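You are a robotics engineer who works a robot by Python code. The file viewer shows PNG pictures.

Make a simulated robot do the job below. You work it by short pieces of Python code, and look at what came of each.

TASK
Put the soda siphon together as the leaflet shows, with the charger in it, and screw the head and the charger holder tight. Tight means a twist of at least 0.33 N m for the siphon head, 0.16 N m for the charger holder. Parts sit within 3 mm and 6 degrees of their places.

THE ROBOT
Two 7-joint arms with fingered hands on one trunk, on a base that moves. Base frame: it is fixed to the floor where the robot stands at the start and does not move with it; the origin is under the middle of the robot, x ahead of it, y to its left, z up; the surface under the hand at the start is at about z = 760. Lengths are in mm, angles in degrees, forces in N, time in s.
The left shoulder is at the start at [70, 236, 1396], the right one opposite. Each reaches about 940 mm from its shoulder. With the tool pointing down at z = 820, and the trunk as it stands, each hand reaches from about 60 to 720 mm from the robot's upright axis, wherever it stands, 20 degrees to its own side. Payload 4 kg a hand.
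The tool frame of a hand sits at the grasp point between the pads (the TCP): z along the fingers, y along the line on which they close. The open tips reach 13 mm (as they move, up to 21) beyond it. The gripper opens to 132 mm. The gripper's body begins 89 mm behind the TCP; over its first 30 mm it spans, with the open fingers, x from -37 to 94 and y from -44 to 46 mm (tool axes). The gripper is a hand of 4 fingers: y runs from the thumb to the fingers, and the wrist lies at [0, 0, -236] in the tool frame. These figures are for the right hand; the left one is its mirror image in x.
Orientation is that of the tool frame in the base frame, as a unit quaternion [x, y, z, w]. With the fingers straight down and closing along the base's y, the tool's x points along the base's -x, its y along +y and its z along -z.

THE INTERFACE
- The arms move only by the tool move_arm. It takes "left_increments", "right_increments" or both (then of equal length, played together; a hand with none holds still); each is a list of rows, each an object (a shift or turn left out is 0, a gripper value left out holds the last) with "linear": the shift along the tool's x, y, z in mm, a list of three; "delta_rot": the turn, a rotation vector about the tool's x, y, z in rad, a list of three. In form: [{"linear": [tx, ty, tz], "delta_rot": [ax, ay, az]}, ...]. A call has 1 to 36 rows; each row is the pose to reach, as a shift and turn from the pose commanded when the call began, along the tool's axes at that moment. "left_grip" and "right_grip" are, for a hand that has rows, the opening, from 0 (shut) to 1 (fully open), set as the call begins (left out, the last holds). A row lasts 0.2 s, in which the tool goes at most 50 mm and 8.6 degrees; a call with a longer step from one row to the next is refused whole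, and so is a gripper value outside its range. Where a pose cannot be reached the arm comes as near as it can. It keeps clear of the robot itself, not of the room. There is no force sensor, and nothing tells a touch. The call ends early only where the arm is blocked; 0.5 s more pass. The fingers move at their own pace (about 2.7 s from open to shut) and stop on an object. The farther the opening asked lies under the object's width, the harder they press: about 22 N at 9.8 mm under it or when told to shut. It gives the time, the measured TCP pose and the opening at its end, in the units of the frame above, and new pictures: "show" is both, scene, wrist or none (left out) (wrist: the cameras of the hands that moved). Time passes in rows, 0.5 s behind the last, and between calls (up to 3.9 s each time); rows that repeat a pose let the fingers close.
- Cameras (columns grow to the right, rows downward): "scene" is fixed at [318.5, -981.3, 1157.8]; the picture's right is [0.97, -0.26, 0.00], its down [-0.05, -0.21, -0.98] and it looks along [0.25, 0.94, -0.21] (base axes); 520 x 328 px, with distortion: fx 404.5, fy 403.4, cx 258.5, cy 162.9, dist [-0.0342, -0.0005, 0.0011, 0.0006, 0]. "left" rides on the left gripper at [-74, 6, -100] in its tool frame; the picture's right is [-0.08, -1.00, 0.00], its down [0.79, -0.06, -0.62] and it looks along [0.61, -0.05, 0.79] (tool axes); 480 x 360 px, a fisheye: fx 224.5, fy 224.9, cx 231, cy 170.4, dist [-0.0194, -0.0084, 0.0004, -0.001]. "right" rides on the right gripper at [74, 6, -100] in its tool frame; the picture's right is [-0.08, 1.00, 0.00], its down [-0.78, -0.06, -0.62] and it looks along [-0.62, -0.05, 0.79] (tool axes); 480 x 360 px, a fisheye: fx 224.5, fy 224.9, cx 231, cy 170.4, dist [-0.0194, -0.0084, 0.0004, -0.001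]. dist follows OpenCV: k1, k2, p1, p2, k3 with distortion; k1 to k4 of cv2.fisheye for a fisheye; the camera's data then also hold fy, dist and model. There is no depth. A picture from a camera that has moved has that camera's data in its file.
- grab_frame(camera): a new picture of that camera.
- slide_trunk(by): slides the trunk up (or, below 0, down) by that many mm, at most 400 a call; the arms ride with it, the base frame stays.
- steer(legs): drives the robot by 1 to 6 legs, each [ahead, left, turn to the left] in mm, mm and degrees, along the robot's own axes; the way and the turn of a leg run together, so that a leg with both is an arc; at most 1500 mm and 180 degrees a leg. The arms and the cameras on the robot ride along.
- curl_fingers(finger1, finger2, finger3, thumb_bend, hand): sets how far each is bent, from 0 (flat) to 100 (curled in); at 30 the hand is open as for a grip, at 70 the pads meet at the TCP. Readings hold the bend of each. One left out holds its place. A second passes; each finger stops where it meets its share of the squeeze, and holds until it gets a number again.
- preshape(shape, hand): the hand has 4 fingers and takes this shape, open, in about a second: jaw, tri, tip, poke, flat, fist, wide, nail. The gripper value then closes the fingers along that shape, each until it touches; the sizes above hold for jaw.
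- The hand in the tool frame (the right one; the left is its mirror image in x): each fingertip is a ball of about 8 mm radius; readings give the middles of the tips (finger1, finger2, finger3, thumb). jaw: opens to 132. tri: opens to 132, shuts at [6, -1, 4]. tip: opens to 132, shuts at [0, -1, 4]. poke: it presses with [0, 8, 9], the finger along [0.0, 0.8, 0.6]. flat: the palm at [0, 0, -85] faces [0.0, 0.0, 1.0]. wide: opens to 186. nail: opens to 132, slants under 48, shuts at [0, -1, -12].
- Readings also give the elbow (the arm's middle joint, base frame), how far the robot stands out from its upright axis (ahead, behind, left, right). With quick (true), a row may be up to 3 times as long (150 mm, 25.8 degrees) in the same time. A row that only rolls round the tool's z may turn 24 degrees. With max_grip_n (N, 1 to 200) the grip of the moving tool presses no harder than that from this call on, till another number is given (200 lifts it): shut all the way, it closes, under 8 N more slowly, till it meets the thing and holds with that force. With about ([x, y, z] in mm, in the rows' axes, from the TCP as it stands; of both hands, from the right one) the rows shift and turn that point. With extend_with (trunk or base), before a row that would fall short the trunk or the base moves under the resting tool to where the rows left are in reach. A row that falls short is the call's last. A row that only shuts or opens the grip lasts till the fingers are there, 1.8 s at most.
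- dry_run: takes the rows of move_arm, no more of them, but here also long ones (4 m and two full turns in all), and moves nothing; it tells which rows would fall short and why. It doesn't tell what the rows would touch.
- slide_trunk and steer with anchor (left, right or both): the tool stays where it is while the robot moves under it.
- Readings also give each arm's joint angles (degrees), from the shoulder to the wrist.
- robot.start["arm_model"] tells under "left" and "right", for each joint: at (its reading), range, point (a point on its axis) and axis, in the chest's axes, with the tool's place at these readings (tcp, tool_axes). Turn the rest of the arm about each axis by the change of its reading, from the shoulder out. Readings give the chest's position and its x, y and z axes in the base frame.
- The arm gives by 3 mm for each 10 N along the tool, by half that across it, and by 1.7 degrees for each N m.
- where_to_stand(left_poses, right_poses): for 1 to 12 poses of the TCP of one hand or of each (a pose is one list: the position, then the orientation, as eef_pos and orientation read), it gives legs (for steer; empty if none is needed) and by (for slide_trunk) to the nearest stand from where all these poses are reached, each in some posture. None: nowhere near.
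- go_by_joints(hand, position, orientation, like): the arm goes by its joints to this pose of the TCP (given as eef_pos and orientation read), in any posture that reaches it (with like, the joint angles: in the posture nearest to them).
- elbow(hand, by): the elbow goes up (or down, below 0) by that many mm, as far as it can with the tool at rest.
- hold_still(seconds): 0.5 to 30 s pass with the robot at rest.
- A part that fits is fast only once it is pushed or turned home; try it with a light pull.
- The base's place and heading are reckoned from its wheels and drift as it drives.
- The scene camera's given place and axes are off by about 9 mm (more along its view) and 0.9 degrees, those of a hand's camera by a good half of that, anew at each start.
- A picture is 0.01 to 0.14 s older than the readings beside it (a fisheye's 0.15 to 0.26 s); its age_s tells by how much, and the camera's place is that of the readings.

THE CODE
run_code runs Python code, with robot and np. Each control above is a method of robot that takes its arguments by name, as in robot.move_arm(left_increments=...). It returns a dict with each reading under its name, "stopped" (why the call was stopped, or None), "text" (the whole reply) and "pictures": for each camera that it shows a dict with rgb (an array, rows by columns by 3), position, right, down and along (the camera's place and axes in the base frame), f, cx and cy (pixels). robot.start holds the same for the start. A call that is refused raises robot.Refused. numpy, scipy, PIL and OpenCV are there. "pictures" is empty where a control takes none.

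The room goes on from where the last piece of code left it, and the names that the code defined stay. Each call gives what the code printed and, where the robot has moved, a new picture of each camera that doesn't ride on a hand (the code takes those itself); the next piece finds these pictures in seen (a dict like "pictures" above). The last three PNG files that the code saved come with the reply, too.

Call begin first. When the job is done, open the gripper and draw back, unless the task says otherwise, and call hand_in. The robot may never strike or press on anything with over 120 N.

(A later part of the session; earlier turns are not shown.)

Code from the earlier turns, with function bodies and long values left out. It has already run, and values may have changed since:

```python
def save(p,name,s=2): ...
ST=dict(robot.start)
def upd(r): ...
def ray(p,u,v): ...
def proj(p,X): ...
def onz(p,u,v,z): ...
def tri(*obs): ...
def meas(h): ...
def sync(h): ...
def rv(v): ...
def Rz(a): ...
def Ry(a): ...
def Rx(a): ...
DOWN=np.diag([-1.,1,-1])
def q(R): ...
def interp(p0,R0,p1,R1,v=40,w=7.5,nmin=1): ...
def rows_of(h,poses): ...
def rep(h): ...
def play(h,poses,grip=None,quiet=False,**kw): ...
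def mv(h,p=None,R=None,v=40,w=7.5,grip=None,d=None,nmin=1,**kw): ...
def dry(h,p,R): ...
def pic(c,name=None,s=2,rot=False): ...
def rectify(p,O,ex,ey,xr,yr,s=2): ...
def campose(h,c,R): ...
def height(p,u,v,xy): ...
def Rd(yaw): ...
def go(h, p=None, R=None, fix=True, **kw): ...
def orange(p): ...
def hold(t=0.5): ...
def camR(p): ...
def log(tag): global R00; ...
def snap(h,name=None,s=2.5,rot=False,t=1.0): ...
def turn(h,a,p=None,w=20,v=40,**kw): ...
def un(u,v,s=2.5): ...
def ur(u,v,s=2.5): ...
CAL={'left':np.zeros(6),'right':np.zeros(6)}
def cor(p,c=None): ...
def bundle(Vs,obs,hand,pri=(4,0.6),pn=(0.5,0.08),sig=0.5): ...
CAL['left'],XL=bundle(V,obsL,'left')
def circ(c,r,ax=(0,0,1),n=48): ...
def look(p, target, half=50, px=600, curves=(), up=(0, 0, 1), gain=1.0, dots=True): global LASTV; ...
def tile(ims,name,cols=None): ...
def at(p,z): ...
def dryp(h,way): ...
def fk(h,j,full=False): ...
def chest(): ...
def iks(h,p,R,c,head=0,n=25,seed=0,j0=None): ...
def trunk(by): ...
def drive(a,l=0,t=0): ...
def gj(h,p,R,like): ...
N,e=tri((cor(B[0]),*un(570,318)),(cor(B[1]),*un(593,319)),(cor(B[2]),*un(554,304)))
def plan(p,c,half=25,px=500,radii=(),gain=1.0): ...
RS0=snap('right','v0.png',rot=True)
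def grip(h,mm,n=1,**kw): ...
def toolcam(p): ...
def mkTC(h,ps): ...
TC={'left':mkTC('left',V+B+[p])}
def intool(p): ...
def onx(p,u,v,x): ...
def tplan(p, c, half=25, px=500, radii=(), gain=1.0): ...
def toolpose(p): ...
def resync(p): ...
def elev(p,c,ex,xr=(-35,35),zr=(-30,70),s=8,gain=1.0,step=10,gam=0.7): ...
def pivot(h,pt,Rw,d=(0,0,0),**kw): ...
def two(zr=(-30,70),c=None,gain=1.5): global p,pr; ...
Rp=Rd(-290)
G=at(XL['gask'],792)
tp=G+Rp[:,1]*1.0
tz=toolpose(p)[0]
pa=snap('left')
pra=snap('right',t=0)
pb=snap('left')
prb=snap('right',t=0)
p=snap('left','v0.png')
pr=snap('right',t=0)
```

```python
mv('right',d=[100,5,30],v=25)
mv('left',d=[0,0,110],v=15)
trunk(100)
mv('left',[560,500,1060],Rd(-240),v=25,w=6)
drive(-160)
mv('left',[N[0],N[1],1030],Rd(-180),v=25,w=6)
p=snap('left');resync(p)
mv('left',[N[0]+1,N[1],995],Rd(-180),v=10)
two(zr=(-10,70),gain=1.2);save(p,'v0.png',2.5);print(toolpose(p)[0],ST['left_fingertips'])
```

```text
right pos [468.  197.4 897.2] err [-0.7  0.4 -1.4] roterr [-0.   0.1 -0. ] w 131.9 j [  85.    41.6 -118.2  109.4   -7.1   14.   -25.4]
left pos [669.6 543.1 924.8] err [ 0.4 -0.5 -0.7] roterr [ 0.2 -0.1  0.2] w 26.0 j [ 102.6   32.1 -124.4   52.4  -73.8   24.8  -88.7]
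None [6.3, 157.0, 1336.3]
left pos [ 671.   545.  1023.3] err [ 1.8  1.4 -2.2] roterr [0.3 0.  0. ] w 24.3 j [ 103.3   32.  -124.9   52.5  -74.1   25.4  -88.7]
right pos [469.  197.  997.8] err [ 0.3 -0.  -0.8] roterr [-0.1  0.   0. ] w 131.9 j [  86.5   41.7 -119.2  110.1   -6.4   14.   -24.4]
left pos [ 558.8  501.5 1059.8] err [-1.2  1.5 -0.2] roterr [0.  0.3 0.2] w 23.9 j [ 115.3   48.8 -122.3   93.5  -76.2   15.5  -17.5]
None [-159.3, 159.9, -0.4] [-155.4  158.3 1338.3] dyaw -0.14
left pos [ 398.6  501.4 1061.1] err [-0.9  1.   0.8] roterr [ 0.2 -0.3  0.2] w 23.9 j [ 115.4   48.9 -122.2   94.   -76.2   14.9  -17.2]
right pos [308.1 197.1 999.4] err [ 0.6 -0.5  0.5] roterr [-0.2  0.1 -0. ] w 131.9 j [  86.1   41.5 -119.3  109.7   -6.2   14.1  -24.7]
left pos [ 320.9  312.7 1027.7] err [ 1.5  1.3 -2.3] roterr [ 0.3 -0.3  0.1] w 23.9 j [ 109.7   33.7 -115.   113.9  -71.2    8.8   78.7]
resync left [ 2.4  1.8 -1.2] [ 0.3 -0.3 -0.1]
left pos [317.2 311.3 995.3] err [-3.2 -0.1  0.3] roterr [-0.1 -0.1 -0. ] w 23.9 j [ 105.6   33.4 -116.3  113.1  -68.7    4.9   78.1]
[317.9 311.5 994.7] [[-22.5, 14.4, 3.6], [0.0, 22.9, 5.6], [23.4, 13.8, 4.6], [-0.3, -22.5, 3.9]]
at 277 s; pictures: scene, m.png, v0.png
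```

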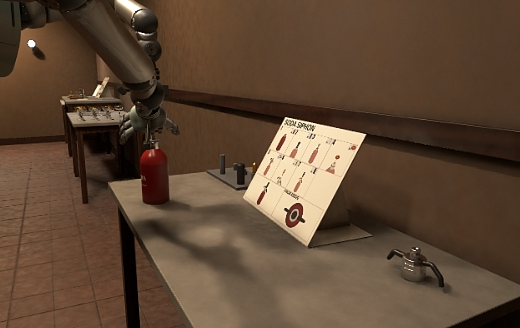

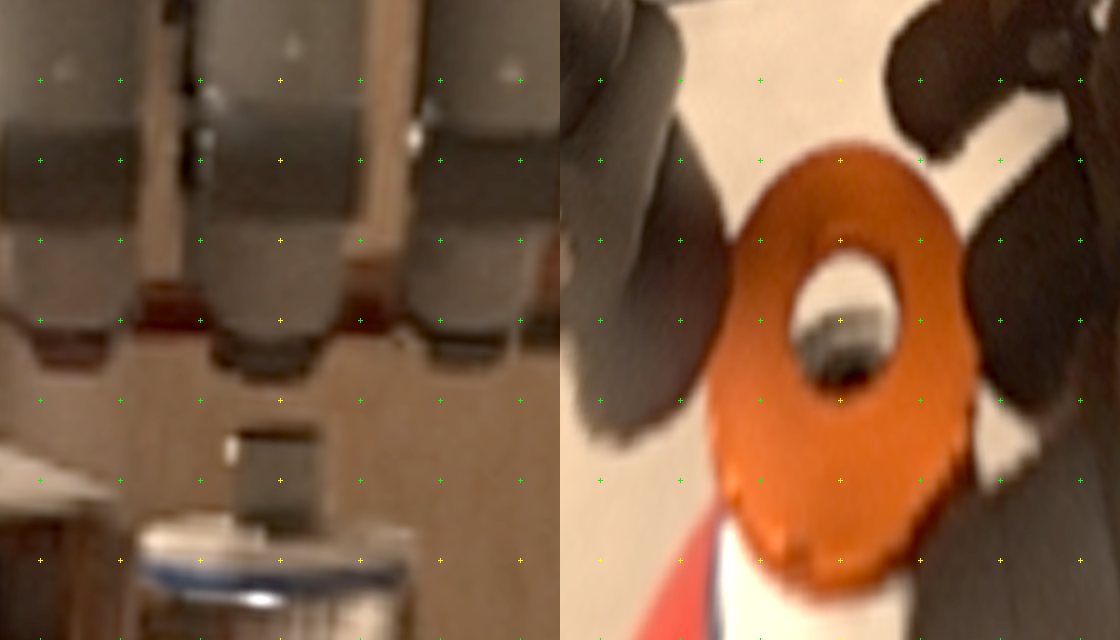

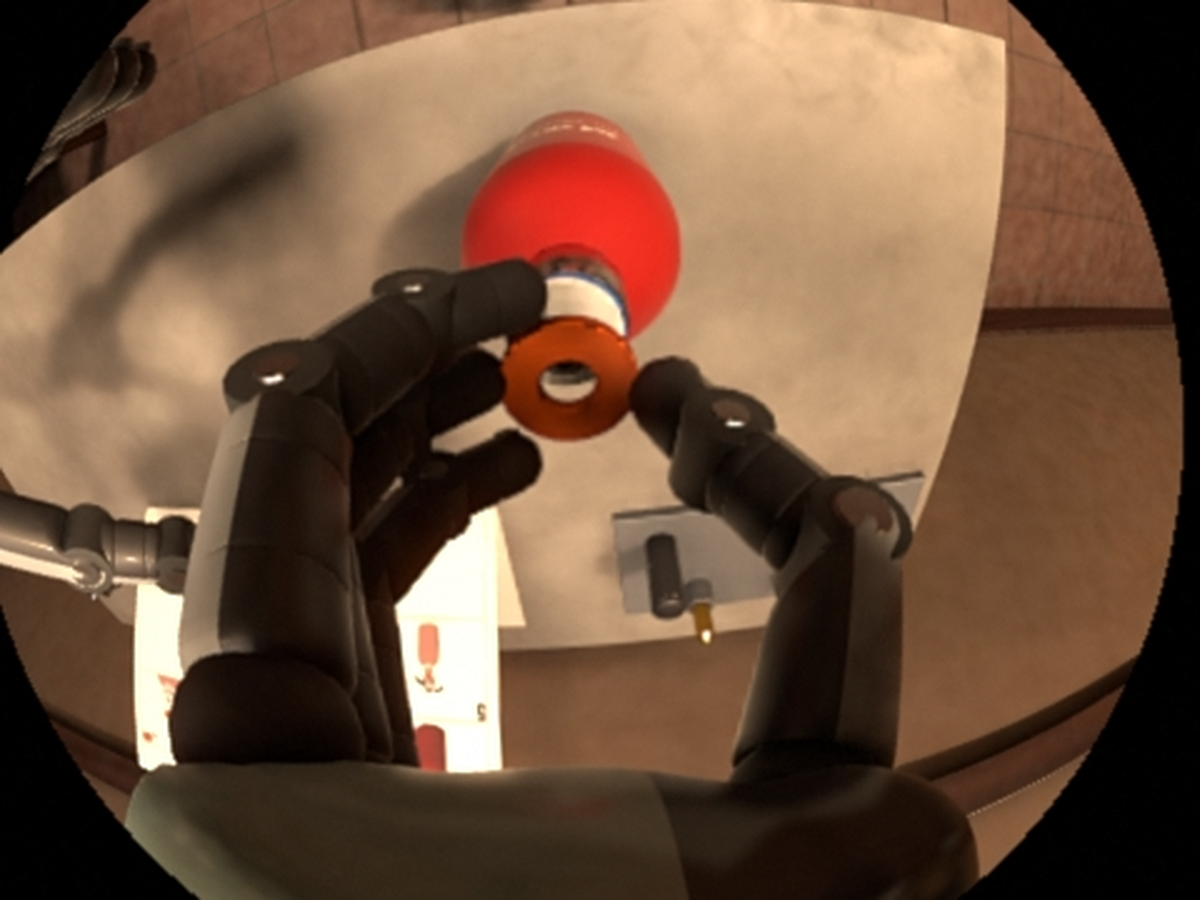

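```python
mv('left',d=[1.2,0,-9.3],v=3)
two(zr=(-10,50),gain=1.3)
tile([tplan(p,[0,0,1.5],half=20,px=600,radii=(6.5,16),gain=1.3),tplan(p,[0,0,10],half=20,px=600,radii=(2.5,6),gain=1.3)],'m2.png')
```

```text
left pos [319.2 311.5 984.8] err [-2.4  0.1 -0.9] roterr [-0.1 -0.1 -0. ] w 23.9 j [ 104.5   33.2 -116.7  112.2  -68.2    4.1   77.5]
at 279 s; pictures: scene, m.png, m2.png
```

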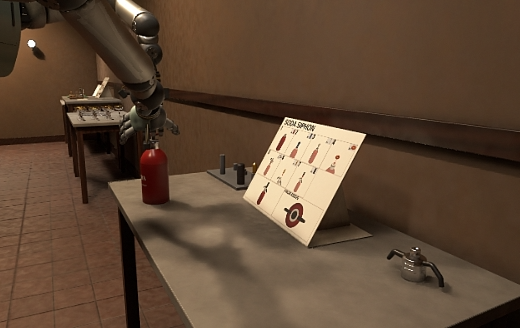

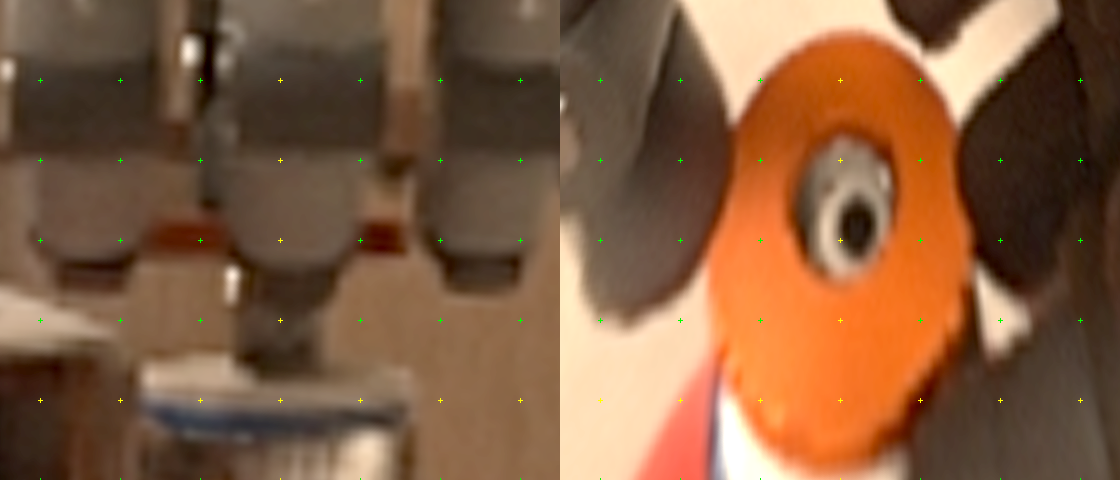

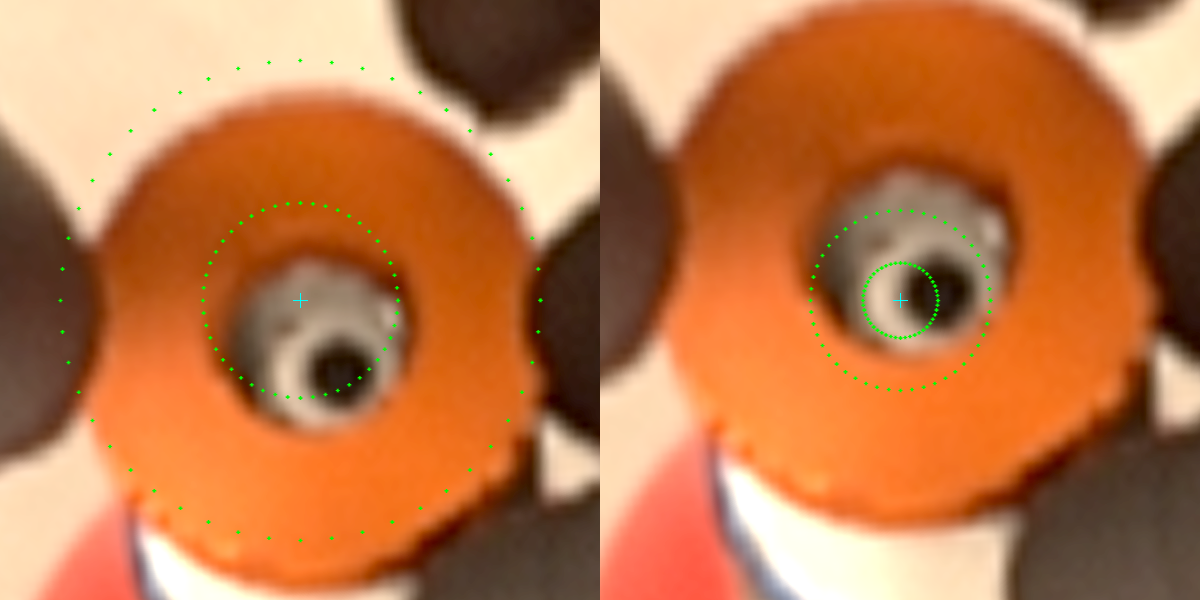

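```python
mv('left',d=[0.4,-1.7,0],v=1);hold(0.7)
mv('left',d=[0,0,-6],v=1.5)
two(zr=(-10,50),gain=1.3)
tile([tplan(p,[0,0,1.5],half=20,px=600,radii=(6.5,16),gain=1.3)],'m2.png')
```

```text
left pos [318.4 309.4 985.1] err [-3.6 -0.3 -0.6] roterr [-0.1 -0.1 -0. ] w 23.9 j [ 104.4   32.9 -116.6  112.1  -68.2    4.    77.8]
left pos [319.5 308.1 980. ] err [-2.5 -1.6  0.3] roterr [-0.1 -0.1 -0. ] w 23.9 j [ 103.7   32.7 -116.8  111.7  -67.8    3.5   77.5]
at 283 s; pictures: scene, m.png, m2.png
```

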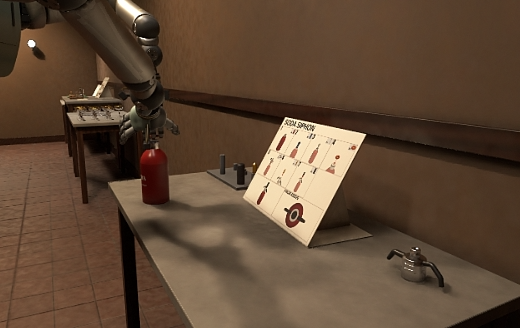

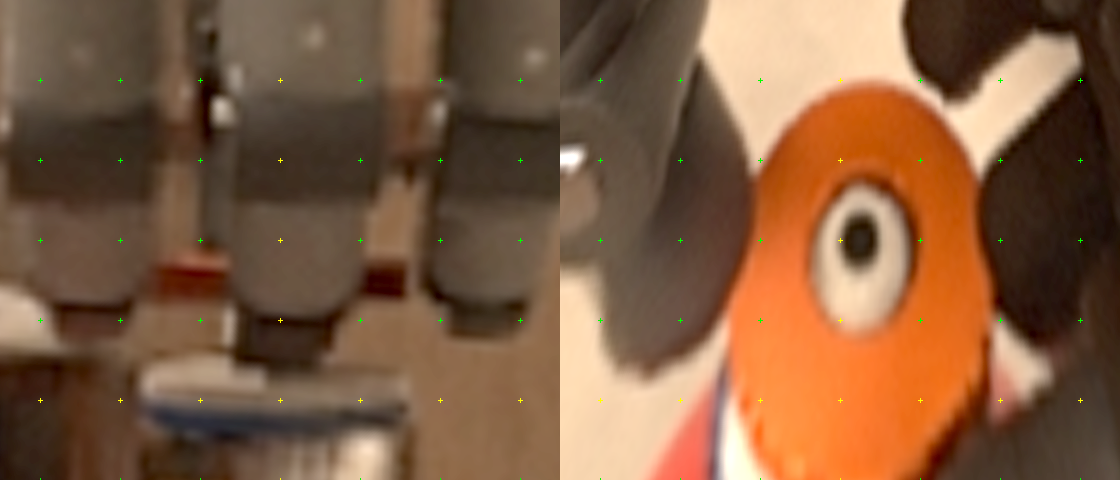

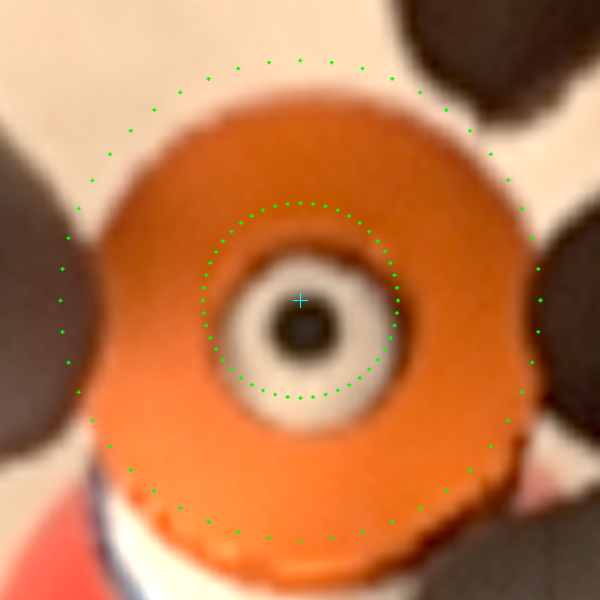

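```python
mv('left',d=[0,0.4,-9.3],v=1.5);hold(0.5)
grip('left',52,6)
mv('left',d=[0,0,45],v=12)
two(zr=(-30,50),gain=1.3);save(p,'v0.png',2)
```

```text
left pos [320.1 308.7 971. ] err [-1.9 -1.4  0.6] roterr [-0.1 -0.1 -0. ] w 23.9 j [ 102.6   32.6 -117.2  111.1  -67.2    2.5   77.1]
width 51.4 tips [[-23.4, 34.5, 5.2], [0.1, 34.5, 6.3], [22.9, 32.8, 4.5], [0.4, -34.6, 4.1]] [55.0, 54.0, 55.0, 55.0]
left pos [ 319.7  306.8 1015.2] err [-2.3 -3.3 -0.2] roterr [-0.1 -0.2 -0. ] w 51.4 j [ 107.3   33.4 -115.1  113.2  -70.2    7.    78.4]
at 290 s; pictures: scene, m.png, v0.png
```

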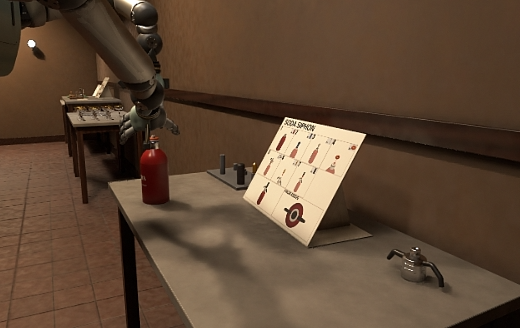

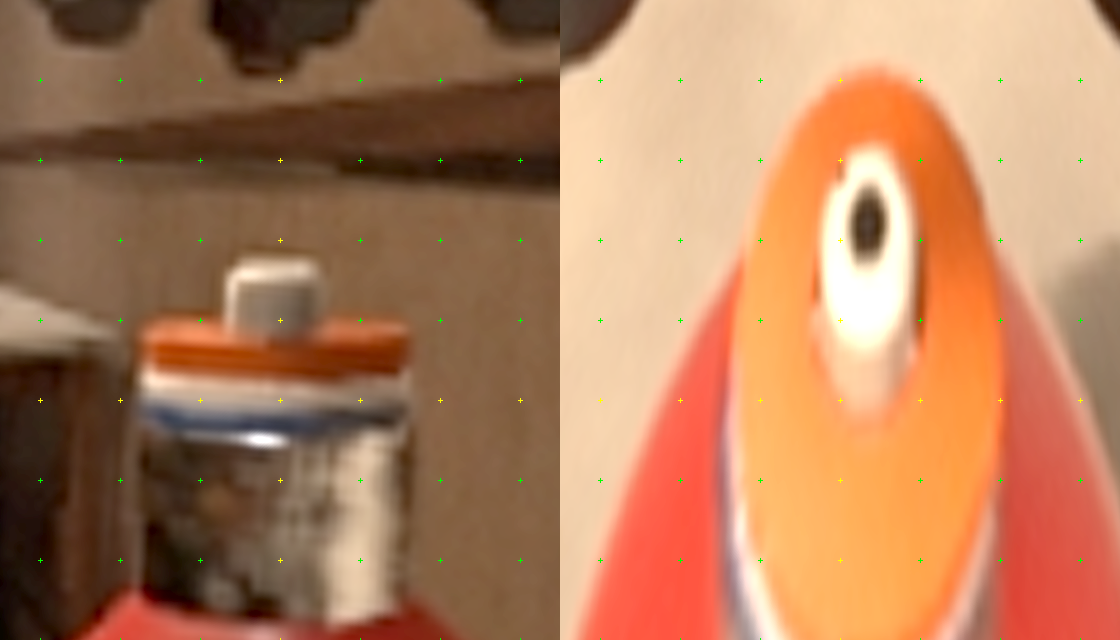

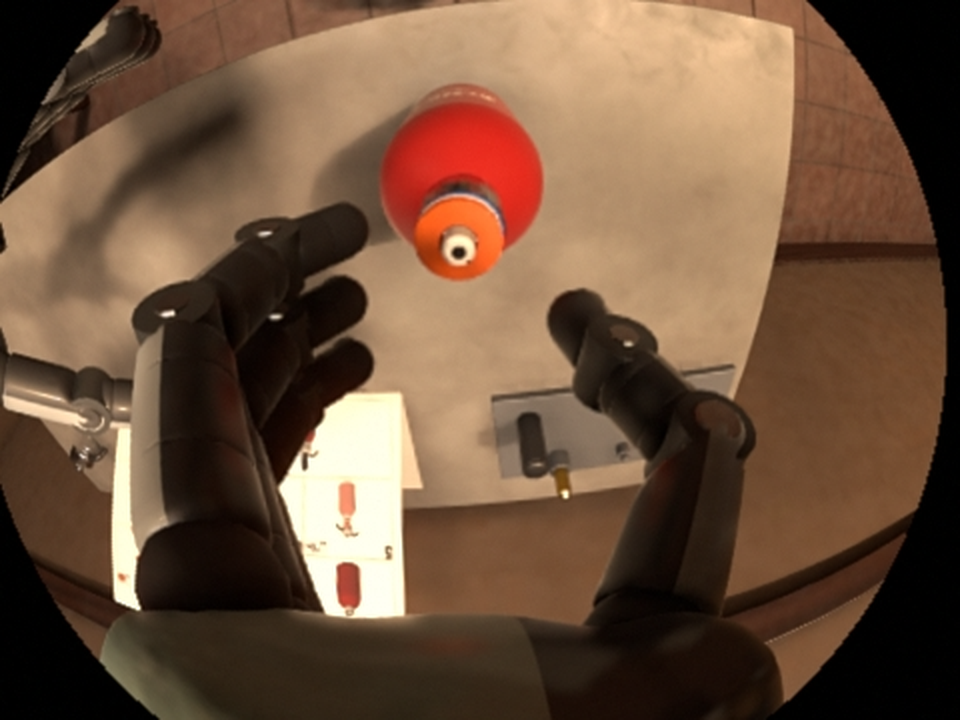

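```python
mv('left',d=[0,0,60]);mv('left',[250,500,1160],Rd(-220))
mv('right',[310,60,1060]);mv('right',[318,-20,1120],Rz(45)@Ry(-30)@DOWN);mv('right',[320,-100,1130],DOWN)
drive(285,-218)
```

```text
left pos [ 320.4  310.3 1075.9] err [-1.6  0.2  0.5] roterr [-0.1 -0.2 -0. ] w 51.4 j [ 117.5   33.6 -115.9  115.1  -71.2   16.    79.5]
left pos [ 245.1  499.1 1154.8] err [-4.9 -0.9 -5.2] roterr [ 0.  -0.   0.4] w 51.4 j [ 148.8   62.9 -134.3  127.5  -84.2   24.7   16.9]
right pos [ 309.6   59.4 1063.2] err [-0.4 -0.6  3.2] roterr [0.  0.  0.1] w 131.9 j [  96.9   62.8 -120.6  114.6  -16.9   30.1  -30.1]
right pos [ 318.2  -19.7 1119.7] err [ 0.2  0.3 -0.3] roterr [-0.3 -0.2 -0. ] w 131.9 j [ 119.5   63.4 -113.7  134.8  -56.    -2.1   26. ]
right pos [ 318.3  -99.7 1131.5] err [-1.7  0.3  1.5] roterr [-0.2 -0.1 -0. ] w 131.9 j [ 129.4   44.9 -123.6  115.6  -74.9   22.    65. ]
None [120.4, -72.2, -0.8] [ 126.8  -69.5 1343.5] dyaw -0.32
left pos [ 529.8  269.7 1155.1] err [-5.1  0.3 -5. ] roterr [-0.1  0.   0.4] w 51.4 j [ 147.9   63.4 -134.7  127.7  -83.5   23.6   16.9]
right pos [ 599.3 -330.6 1131.9] err [-2.3  0.4  1.8] roterr [-0.3 -0.1 -0. ] w 131.9 j [ 129.2   44.8 -123.5  115.5  -74.9   22.1   65. ]
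at 302 s; pictures: scene
```

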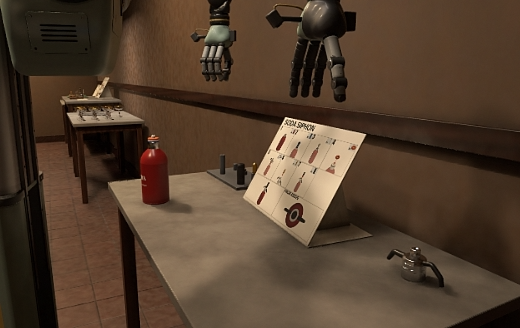

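```python
trunk(-110)
mv('right',[805,-350,900],DOWN,v=30)
H=[snap('right','v0.png')];resync(H[0])
mv('right',[805,-350,900],DOWN,quiet=True)
turn('right',100);H.append(snap('right','v1.png'))
turn('right',-180);H.append(snap('right','v2.png'))
```

```text
None [124.9, -68.3, 1234.0]
left pos [ 530.4  270.2 1045.2] err [-4.5  0.8 -4.9] roterr [-0.1  0.   0.3] w 51.4 j [ 148.1   63.2 -135.   127.6  -83.3   23.7   16.9]
right pos [ 599.6 -329.9 1021.8] err [-2.   1.1  1.7] roterr [-0.3 -0.1 -0. ] w 131.9 j [ 129.3   44.8 -123.5  115.4  -74.9   22.1   65. ]
right pos [ 805.9 -350.3  898.9] err [ 0.9 -0.3 -1.1] roterr [-0.3 -0.1  0.2] w 131.9 j [ 102.    19.1 -128.8   53.4  -67.5   29.1   35.3]
resync right [ 1.8  1.1 -1.1] [-0.3 -0.1  0.1]
right pos [ 802.5 -351.1  902.7] err [-2.5 -1.1  2.7] roterr [-0.2  0.1 -0. ] w 131.9 j [ 103.1   19.5 -129.8   54.7  -67.    29.9  -63.8]
right pos [ 802.8 -350.1  902.7] err [-2.2 -0.1  2.7] roterr [-0.2  0.3 -0. ] w 131.9 j [  99.1   20.5 -118.4   49.6  -76.1   22.6  108.9]
at 314 s; pictures: scene, v0.png, v1.png, v2.png
```

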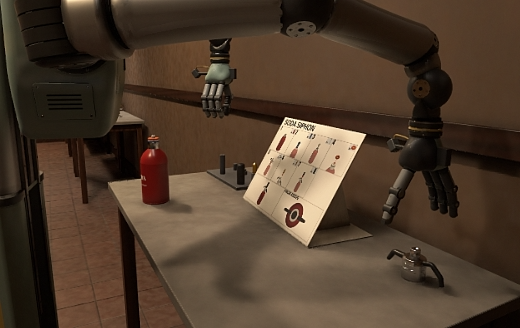

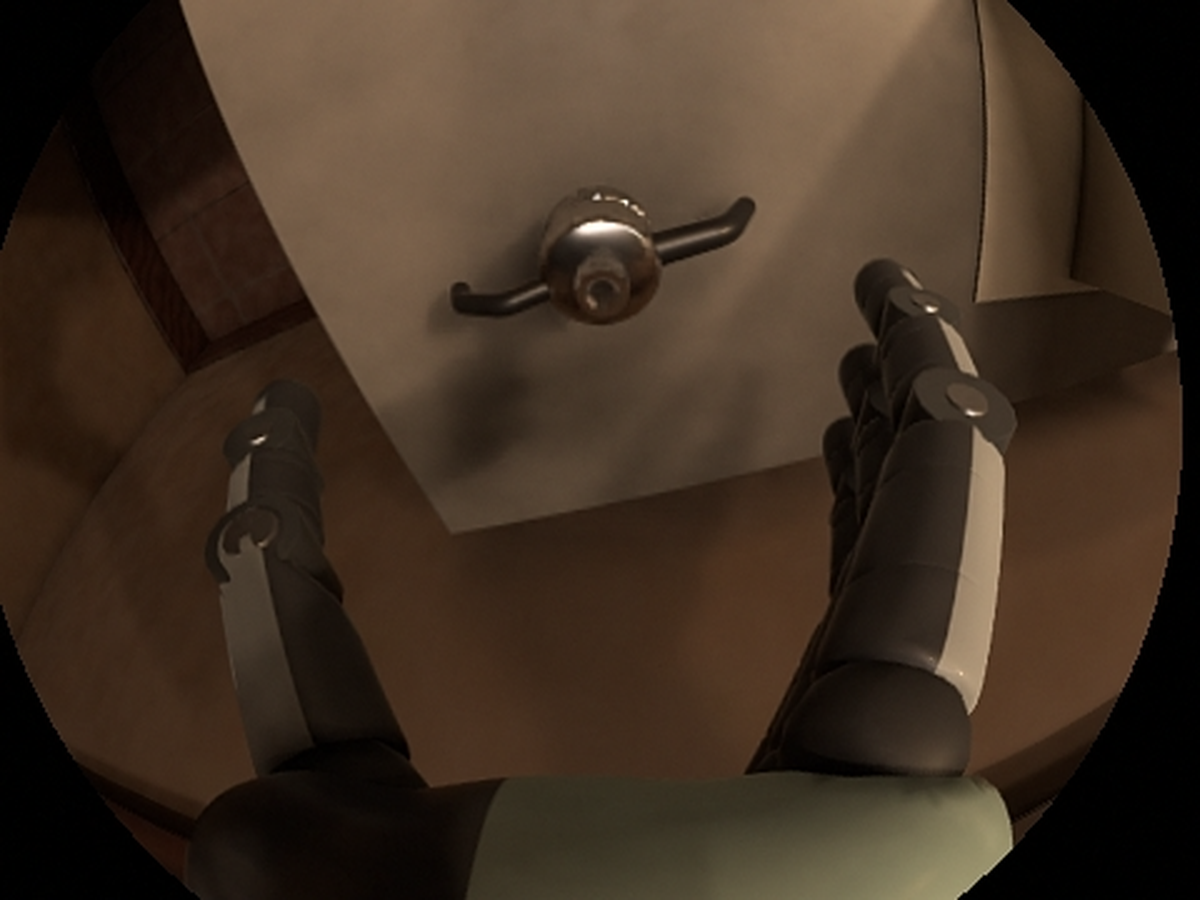

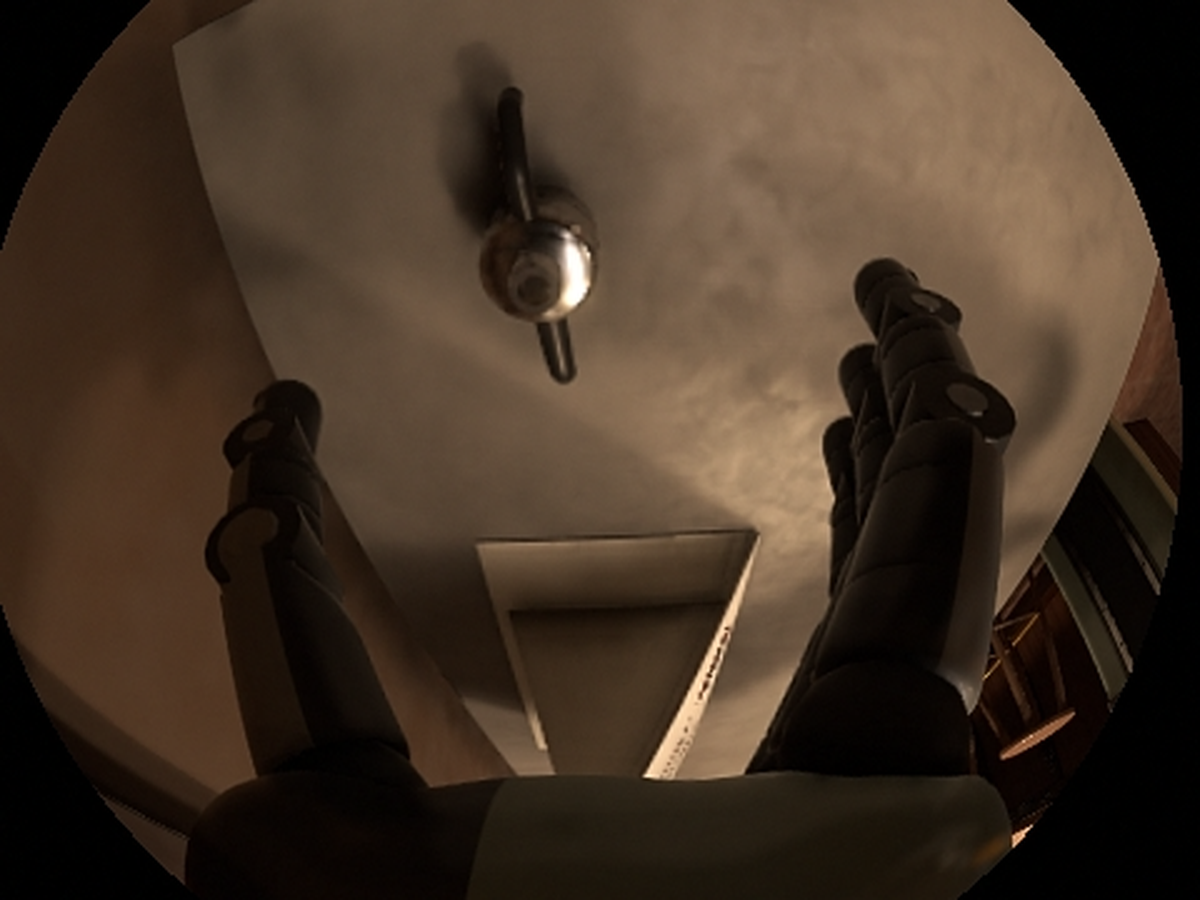

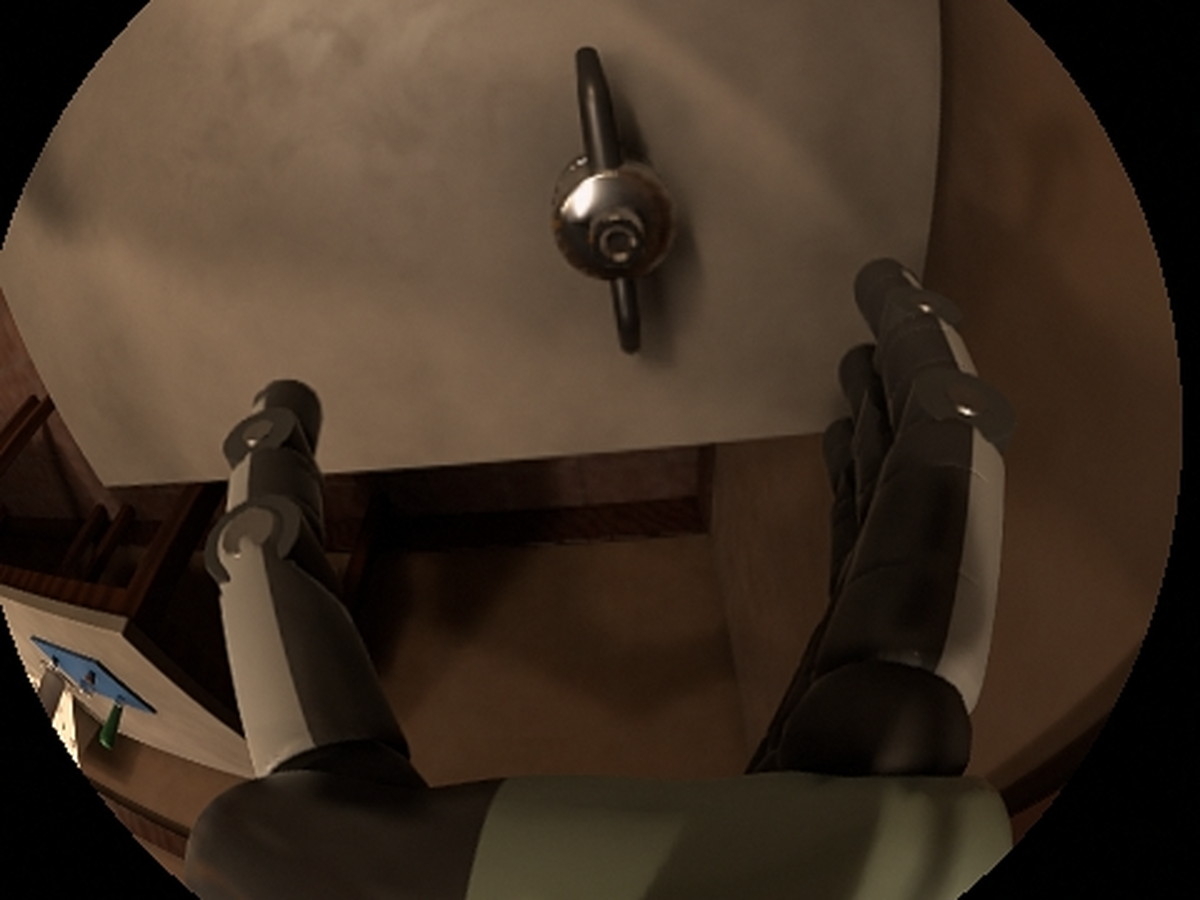

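```python
turn('right',90)
Rt=Rz(12)@Ry(-45)@DOWN
print(dryp('right',[([760,-355,870],Rt)]))
mv('right',[760,-355,870],Rt);H.append(snap('right','v0.png',rot=True))
Hc,e=tri((H[0],*un(602,293)),(H[1],*un(534,289)),(H[2],*un(618,241)));print(Hc,e)
tile([look(H[3],at(Hc,800),90,900,gain=1.5)],'m.png')
```

```text
right pos [ 801.7 -351.5  901.6] err [-3.3 -1.5  1.6] roterr [-0.   0.   0.1] w 131.9 j [ 103.4   19.8 -129.6   55.2  -67.1   29.8   26.1]
2 rows: every row is in reach
right pos [ 757.4 -356.4  871.4] err [-2.6 -1.4  1.4] roterr [ 0.   0.4 -0.2] w 131.9 j [  97.    61.3 -123.5  110.9  -21.8  -28.1   21.5]
[ 815.7 -340.3  816.6] [1.5 0.8 1.7]
at 319 s; pictures: scene, v0.png, m.png
```

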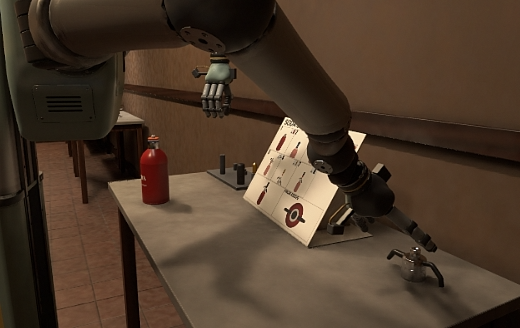

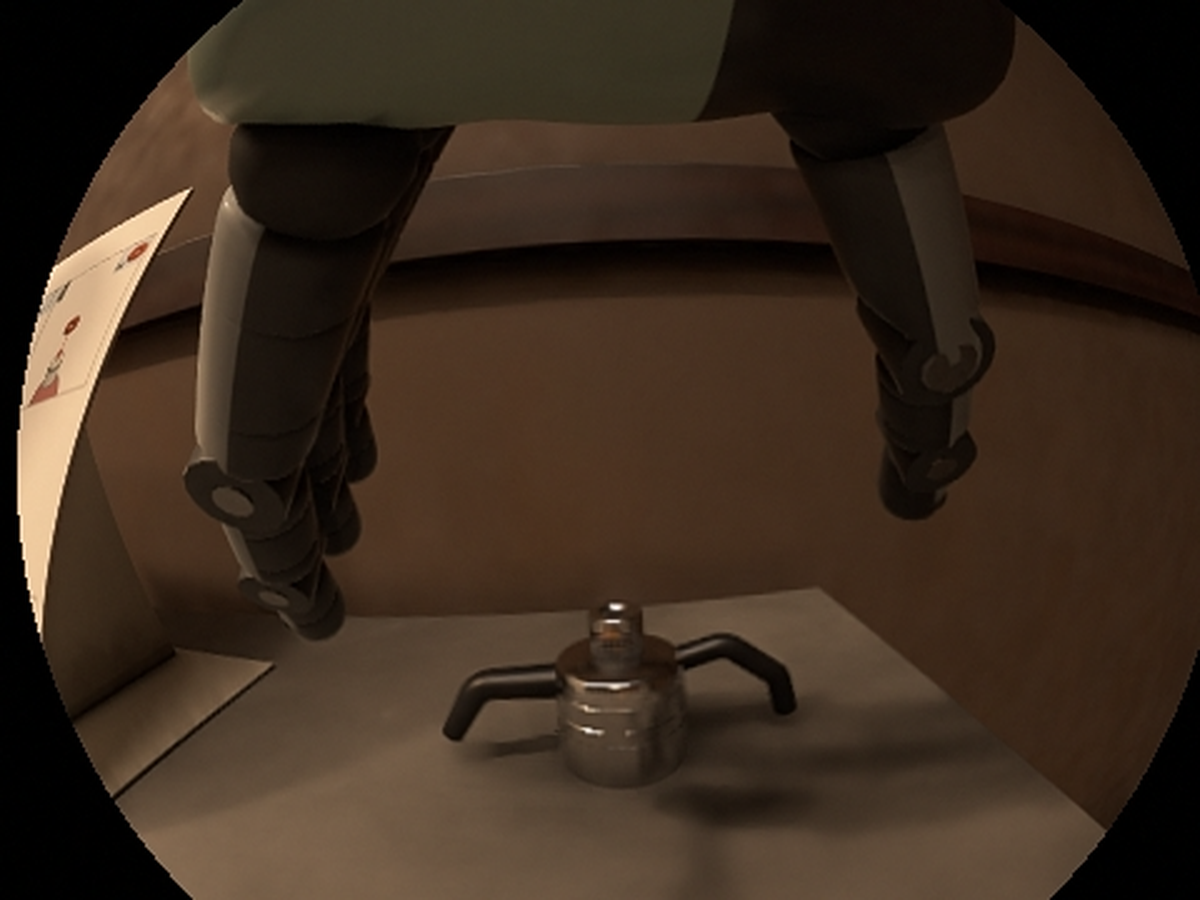

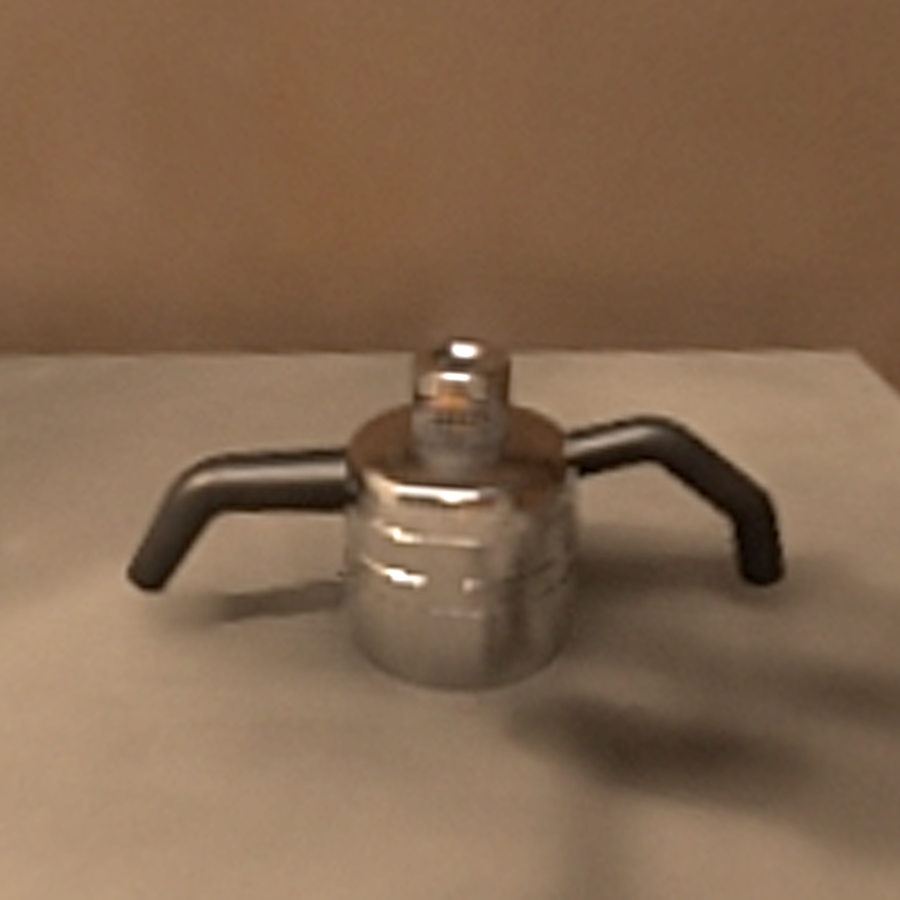

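```python
obsR=[(0,un,dict(boss=(602,293),spout=(746,206),lever=(461,292),tBR=(453,534),leafB=(975,302))),
(1,un,dict(boss=(534,289),lever=(511,97),tBR=(173,48),leafB=(475,543),leafF=(760,533))),
(2,un,dict(boss=(618,241),spout=(586,56))),
(3,ur,dict(boss=(616,610),spout=(454,734),lever=(785,707),tBR=(819,587),leafB=(274,664)))]
for o in obsR: o[2].pop('leafF',None)
CAL['right'],XR=bundle(H,obsR,'right')
Hc=XR['boss']
ch=[circ(Hc,9.5),circ(at(Hc,762),23),circ(at(Hc,803),23)]
tile([look(h_,at(Hc,795),45,500,ch,gain=1.5) for h_ in H],'m.png',2)
TC['right']=mkTC('right',H+[RS0,pr]);print(TC['right'][0])
for n,u,v,x in [('f1',885,288,23),('f2',862,372,0),('thumb',288,412,0)]: print(n,onx(H[1],u,v,x))
```

```text
cal [0.4 1.3 1.  0.  0.2 0.2] sd [1.2 1.6 4.  0.2 0.3 0.3] rms px 0.293448113969815
[[-0.1 -0.3 -0.1  0.  -0.  -0. ]
 [-0.3  0.   0.  -0.  -0.   0. ]
 [ 0.   0.6  0.1 -0.  -0.   0. ]
 [ 0.7 -0.2  0.1  0.   0.   0. ]]
boss [ 815.4 -340.6  821.3] [0.6 0.6 1.4]
leafB [ 849.  -130.2  761.4] [1.8 5.3 2.6]
lever [ 832.2 -403.4  770.3] [1.  1.4 2. ]
spout [ 798.8 -277.9  774. ] [0.7 1.7 1.9]
tBR [1006.4 -447.   758.5] [5.1 2.9 3.1]
[  73.4    6.2 -100.8]
f1 [23.  73.2  5.6]
f2 [ 0.  71.7  5.8]
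thumb [  0.  -73.8   5.2]
at 319 s; pictures: m.png
```

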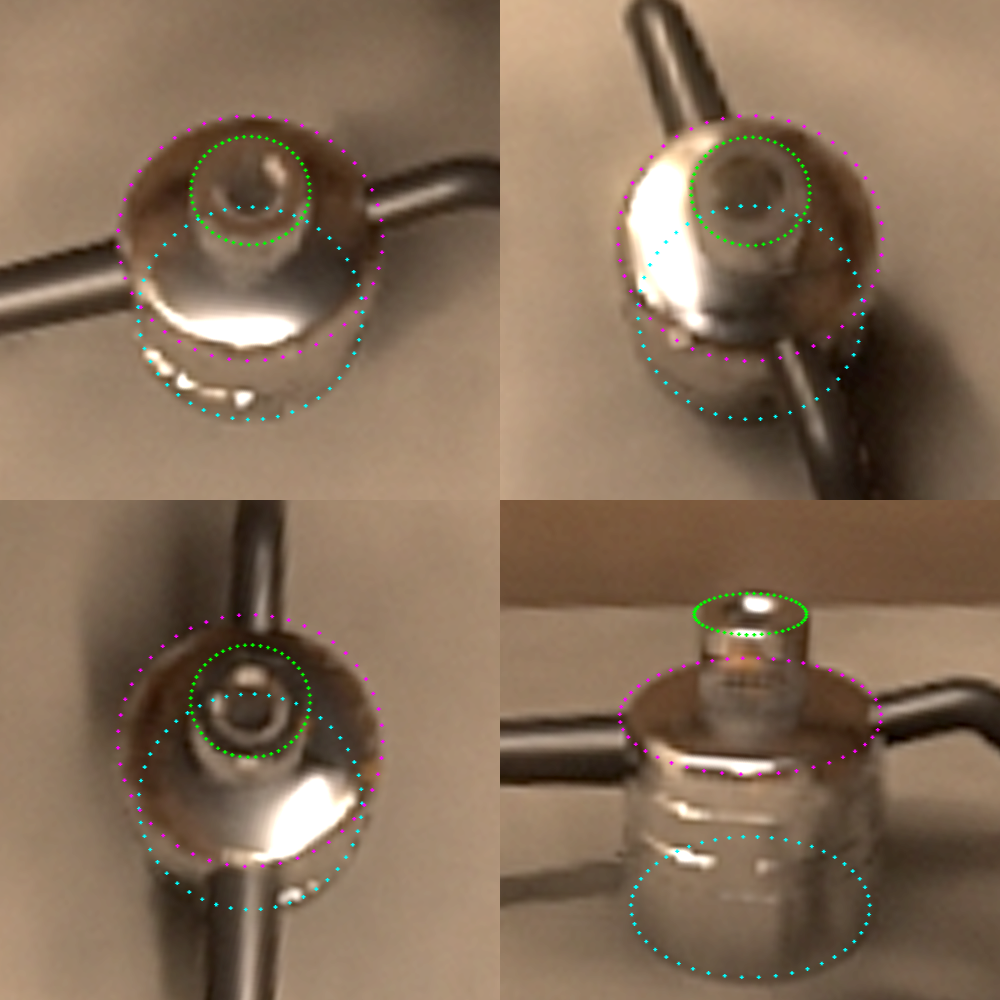

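```python
mv('right',[790,-345,900],Rd(12))
Rp=Rd(104.8)
turn('right',92.8,[Hc[0],Hc[1],890],grip=75/132)
p=snap('right');resync(p)
tp=Hc+Rp[:,1]*1.0
mv('right',at(tp,835),Rp,v=15)
p=snap('right','v0.png');tz=toolpose(p)[0];print(tz,ST['right_fingertips'])
tile([tplan(p,[0,-1,tz[2]-821.3],half=35,radii=(4.5,9.5),gain=1.5),tplan(p,[0,-1,tz[2]-802],half=35,radii=(23.3,),gain=1.5)],'m.png')
```

```text
right pos [ 788.9 -345.2  902. ] err [-1.1 -0.2  2. ] roterr [-0.   0.1 -0.2] w 131.9 j [ 103.4   23.2 -123.9   60.3  -70.7   24.5   24.9]
right pos [ 813.6 -341.8  893.4] err [-1.8 -1.2  3.4] roterr [-0.   0.3 -0.4] w 74.6 j [ 102.    16.  -132.2   49.8  -66.    33.4  -68.7]
resync right [-2.1 -1.7  2.6] [-0.   0.2 -0.3]
right pos [ 814.7 -340.4  836.9] err [0.2 0.5 1.9] roterr [-0.1 -0.1  0.2] w 74.6 j [  93.9   15.2 -127.5   43.8  -65.5   28.   -72.2]
[ 814.8 -341.3  835.6] [[23.1, 45.1, 4.9], [0.2, 44.7, 5.3], [-22.6, 45.4, 5.5], [0.3, -47.0, 3.6]]
at 328 s; pictures: scene, v0.png, m.png
```

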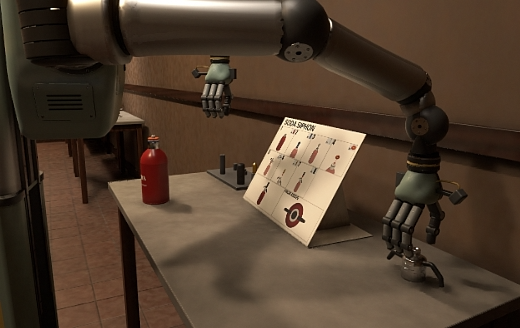

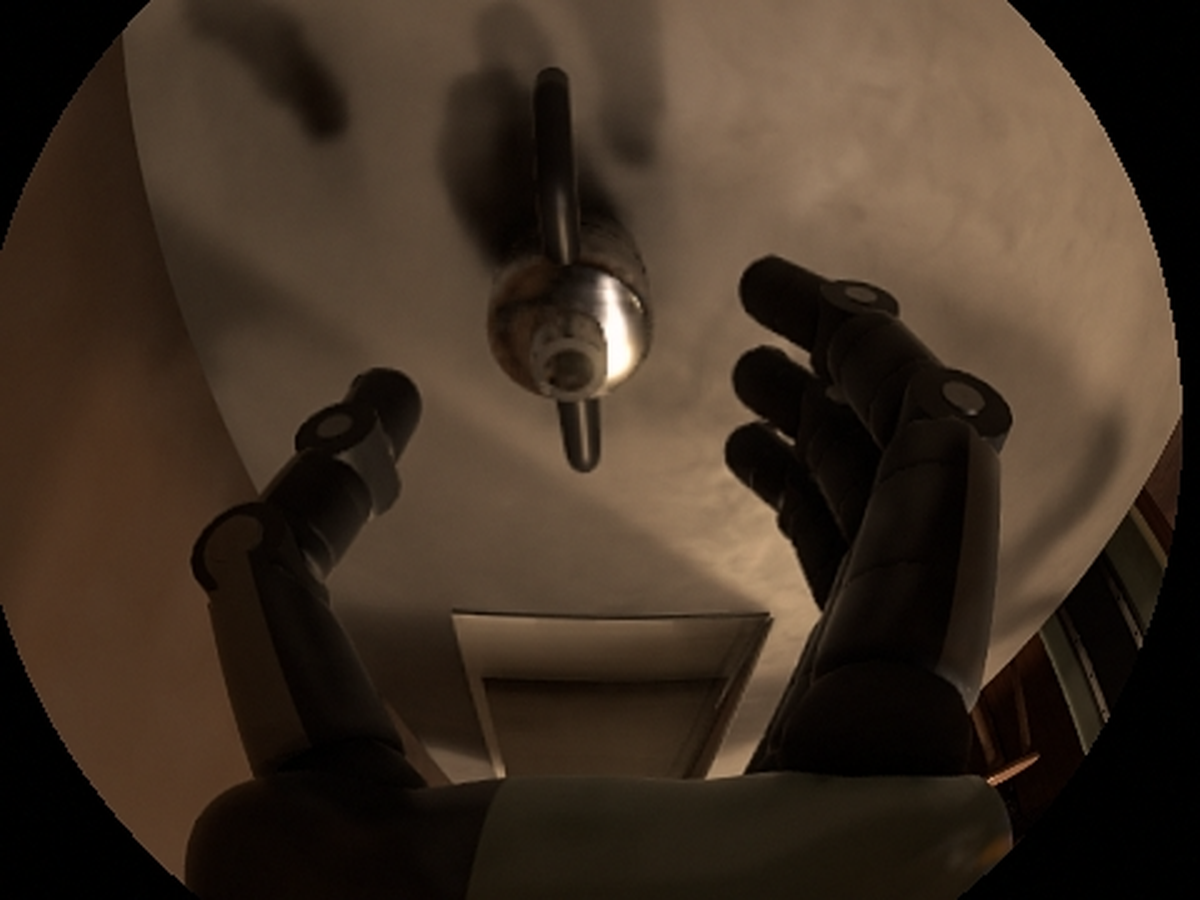

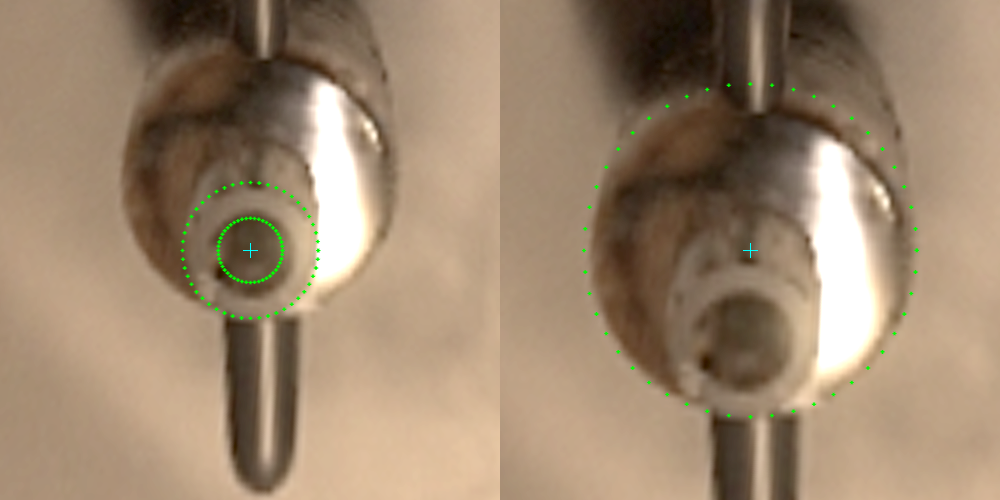

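```python
mv('right',d=-0.6*Rp[:,0]+np.array([0,0,-45]),v=10)
pa=snap('right');print(toolpose(pa)[0])
grip('right',30,10)
pb=snap('right');print(ST['right_fingertips'])
mv('right',d=[0,0,40],v=8)
p=snap('right','v0.png');print(ST['right_fingertips'])
tile([tplan(x,[0,-1,-31],half=35,radii=(4.5,9.5),gain=1.5) for x in(pa,pb,p)],'m.png')
```

```text
right pos [ 815. -341.  789.] err [ 0.7 -0.7 -1. ] roterr [-0.1 -0.1  0.2] w 74.6 j [  88.3   12.4 -129.3   37.6  -61.7   28.9  -72.5]
[ 814.6 -341.4  788.6]
width 38.1 tips [[23.5, 22.8, 3.6], [0.2, 31.6, 5.1], [-23.3, 20.6, 3.0], [-0.8, -28.3, 2.6]] [62.0, 56.0, 63.0, 58.0]
[[23.5, 22.8, 3.6], [0.2, 31.6, 5.1], [-23.3, 20.6, 3.0], [-0.8, -28.3, 2.6]]
right pos [ 814.9 -340.6  830.2] err [ 0.6 -0.3  0.2] roterr [-0.1 -0.1  0.2] w 38.0 j [  93.2   14.8 -127.6   43.   -65.1   28.   -72.3]
[[23.6, 21.4, 3.7], [-0.2, 31.3, 4.6], [-23.3, 20.6, 3.0], [-0.8, -28.3, 2.6]]
at 337 s; pictures: scene, v0.png, m.png
```

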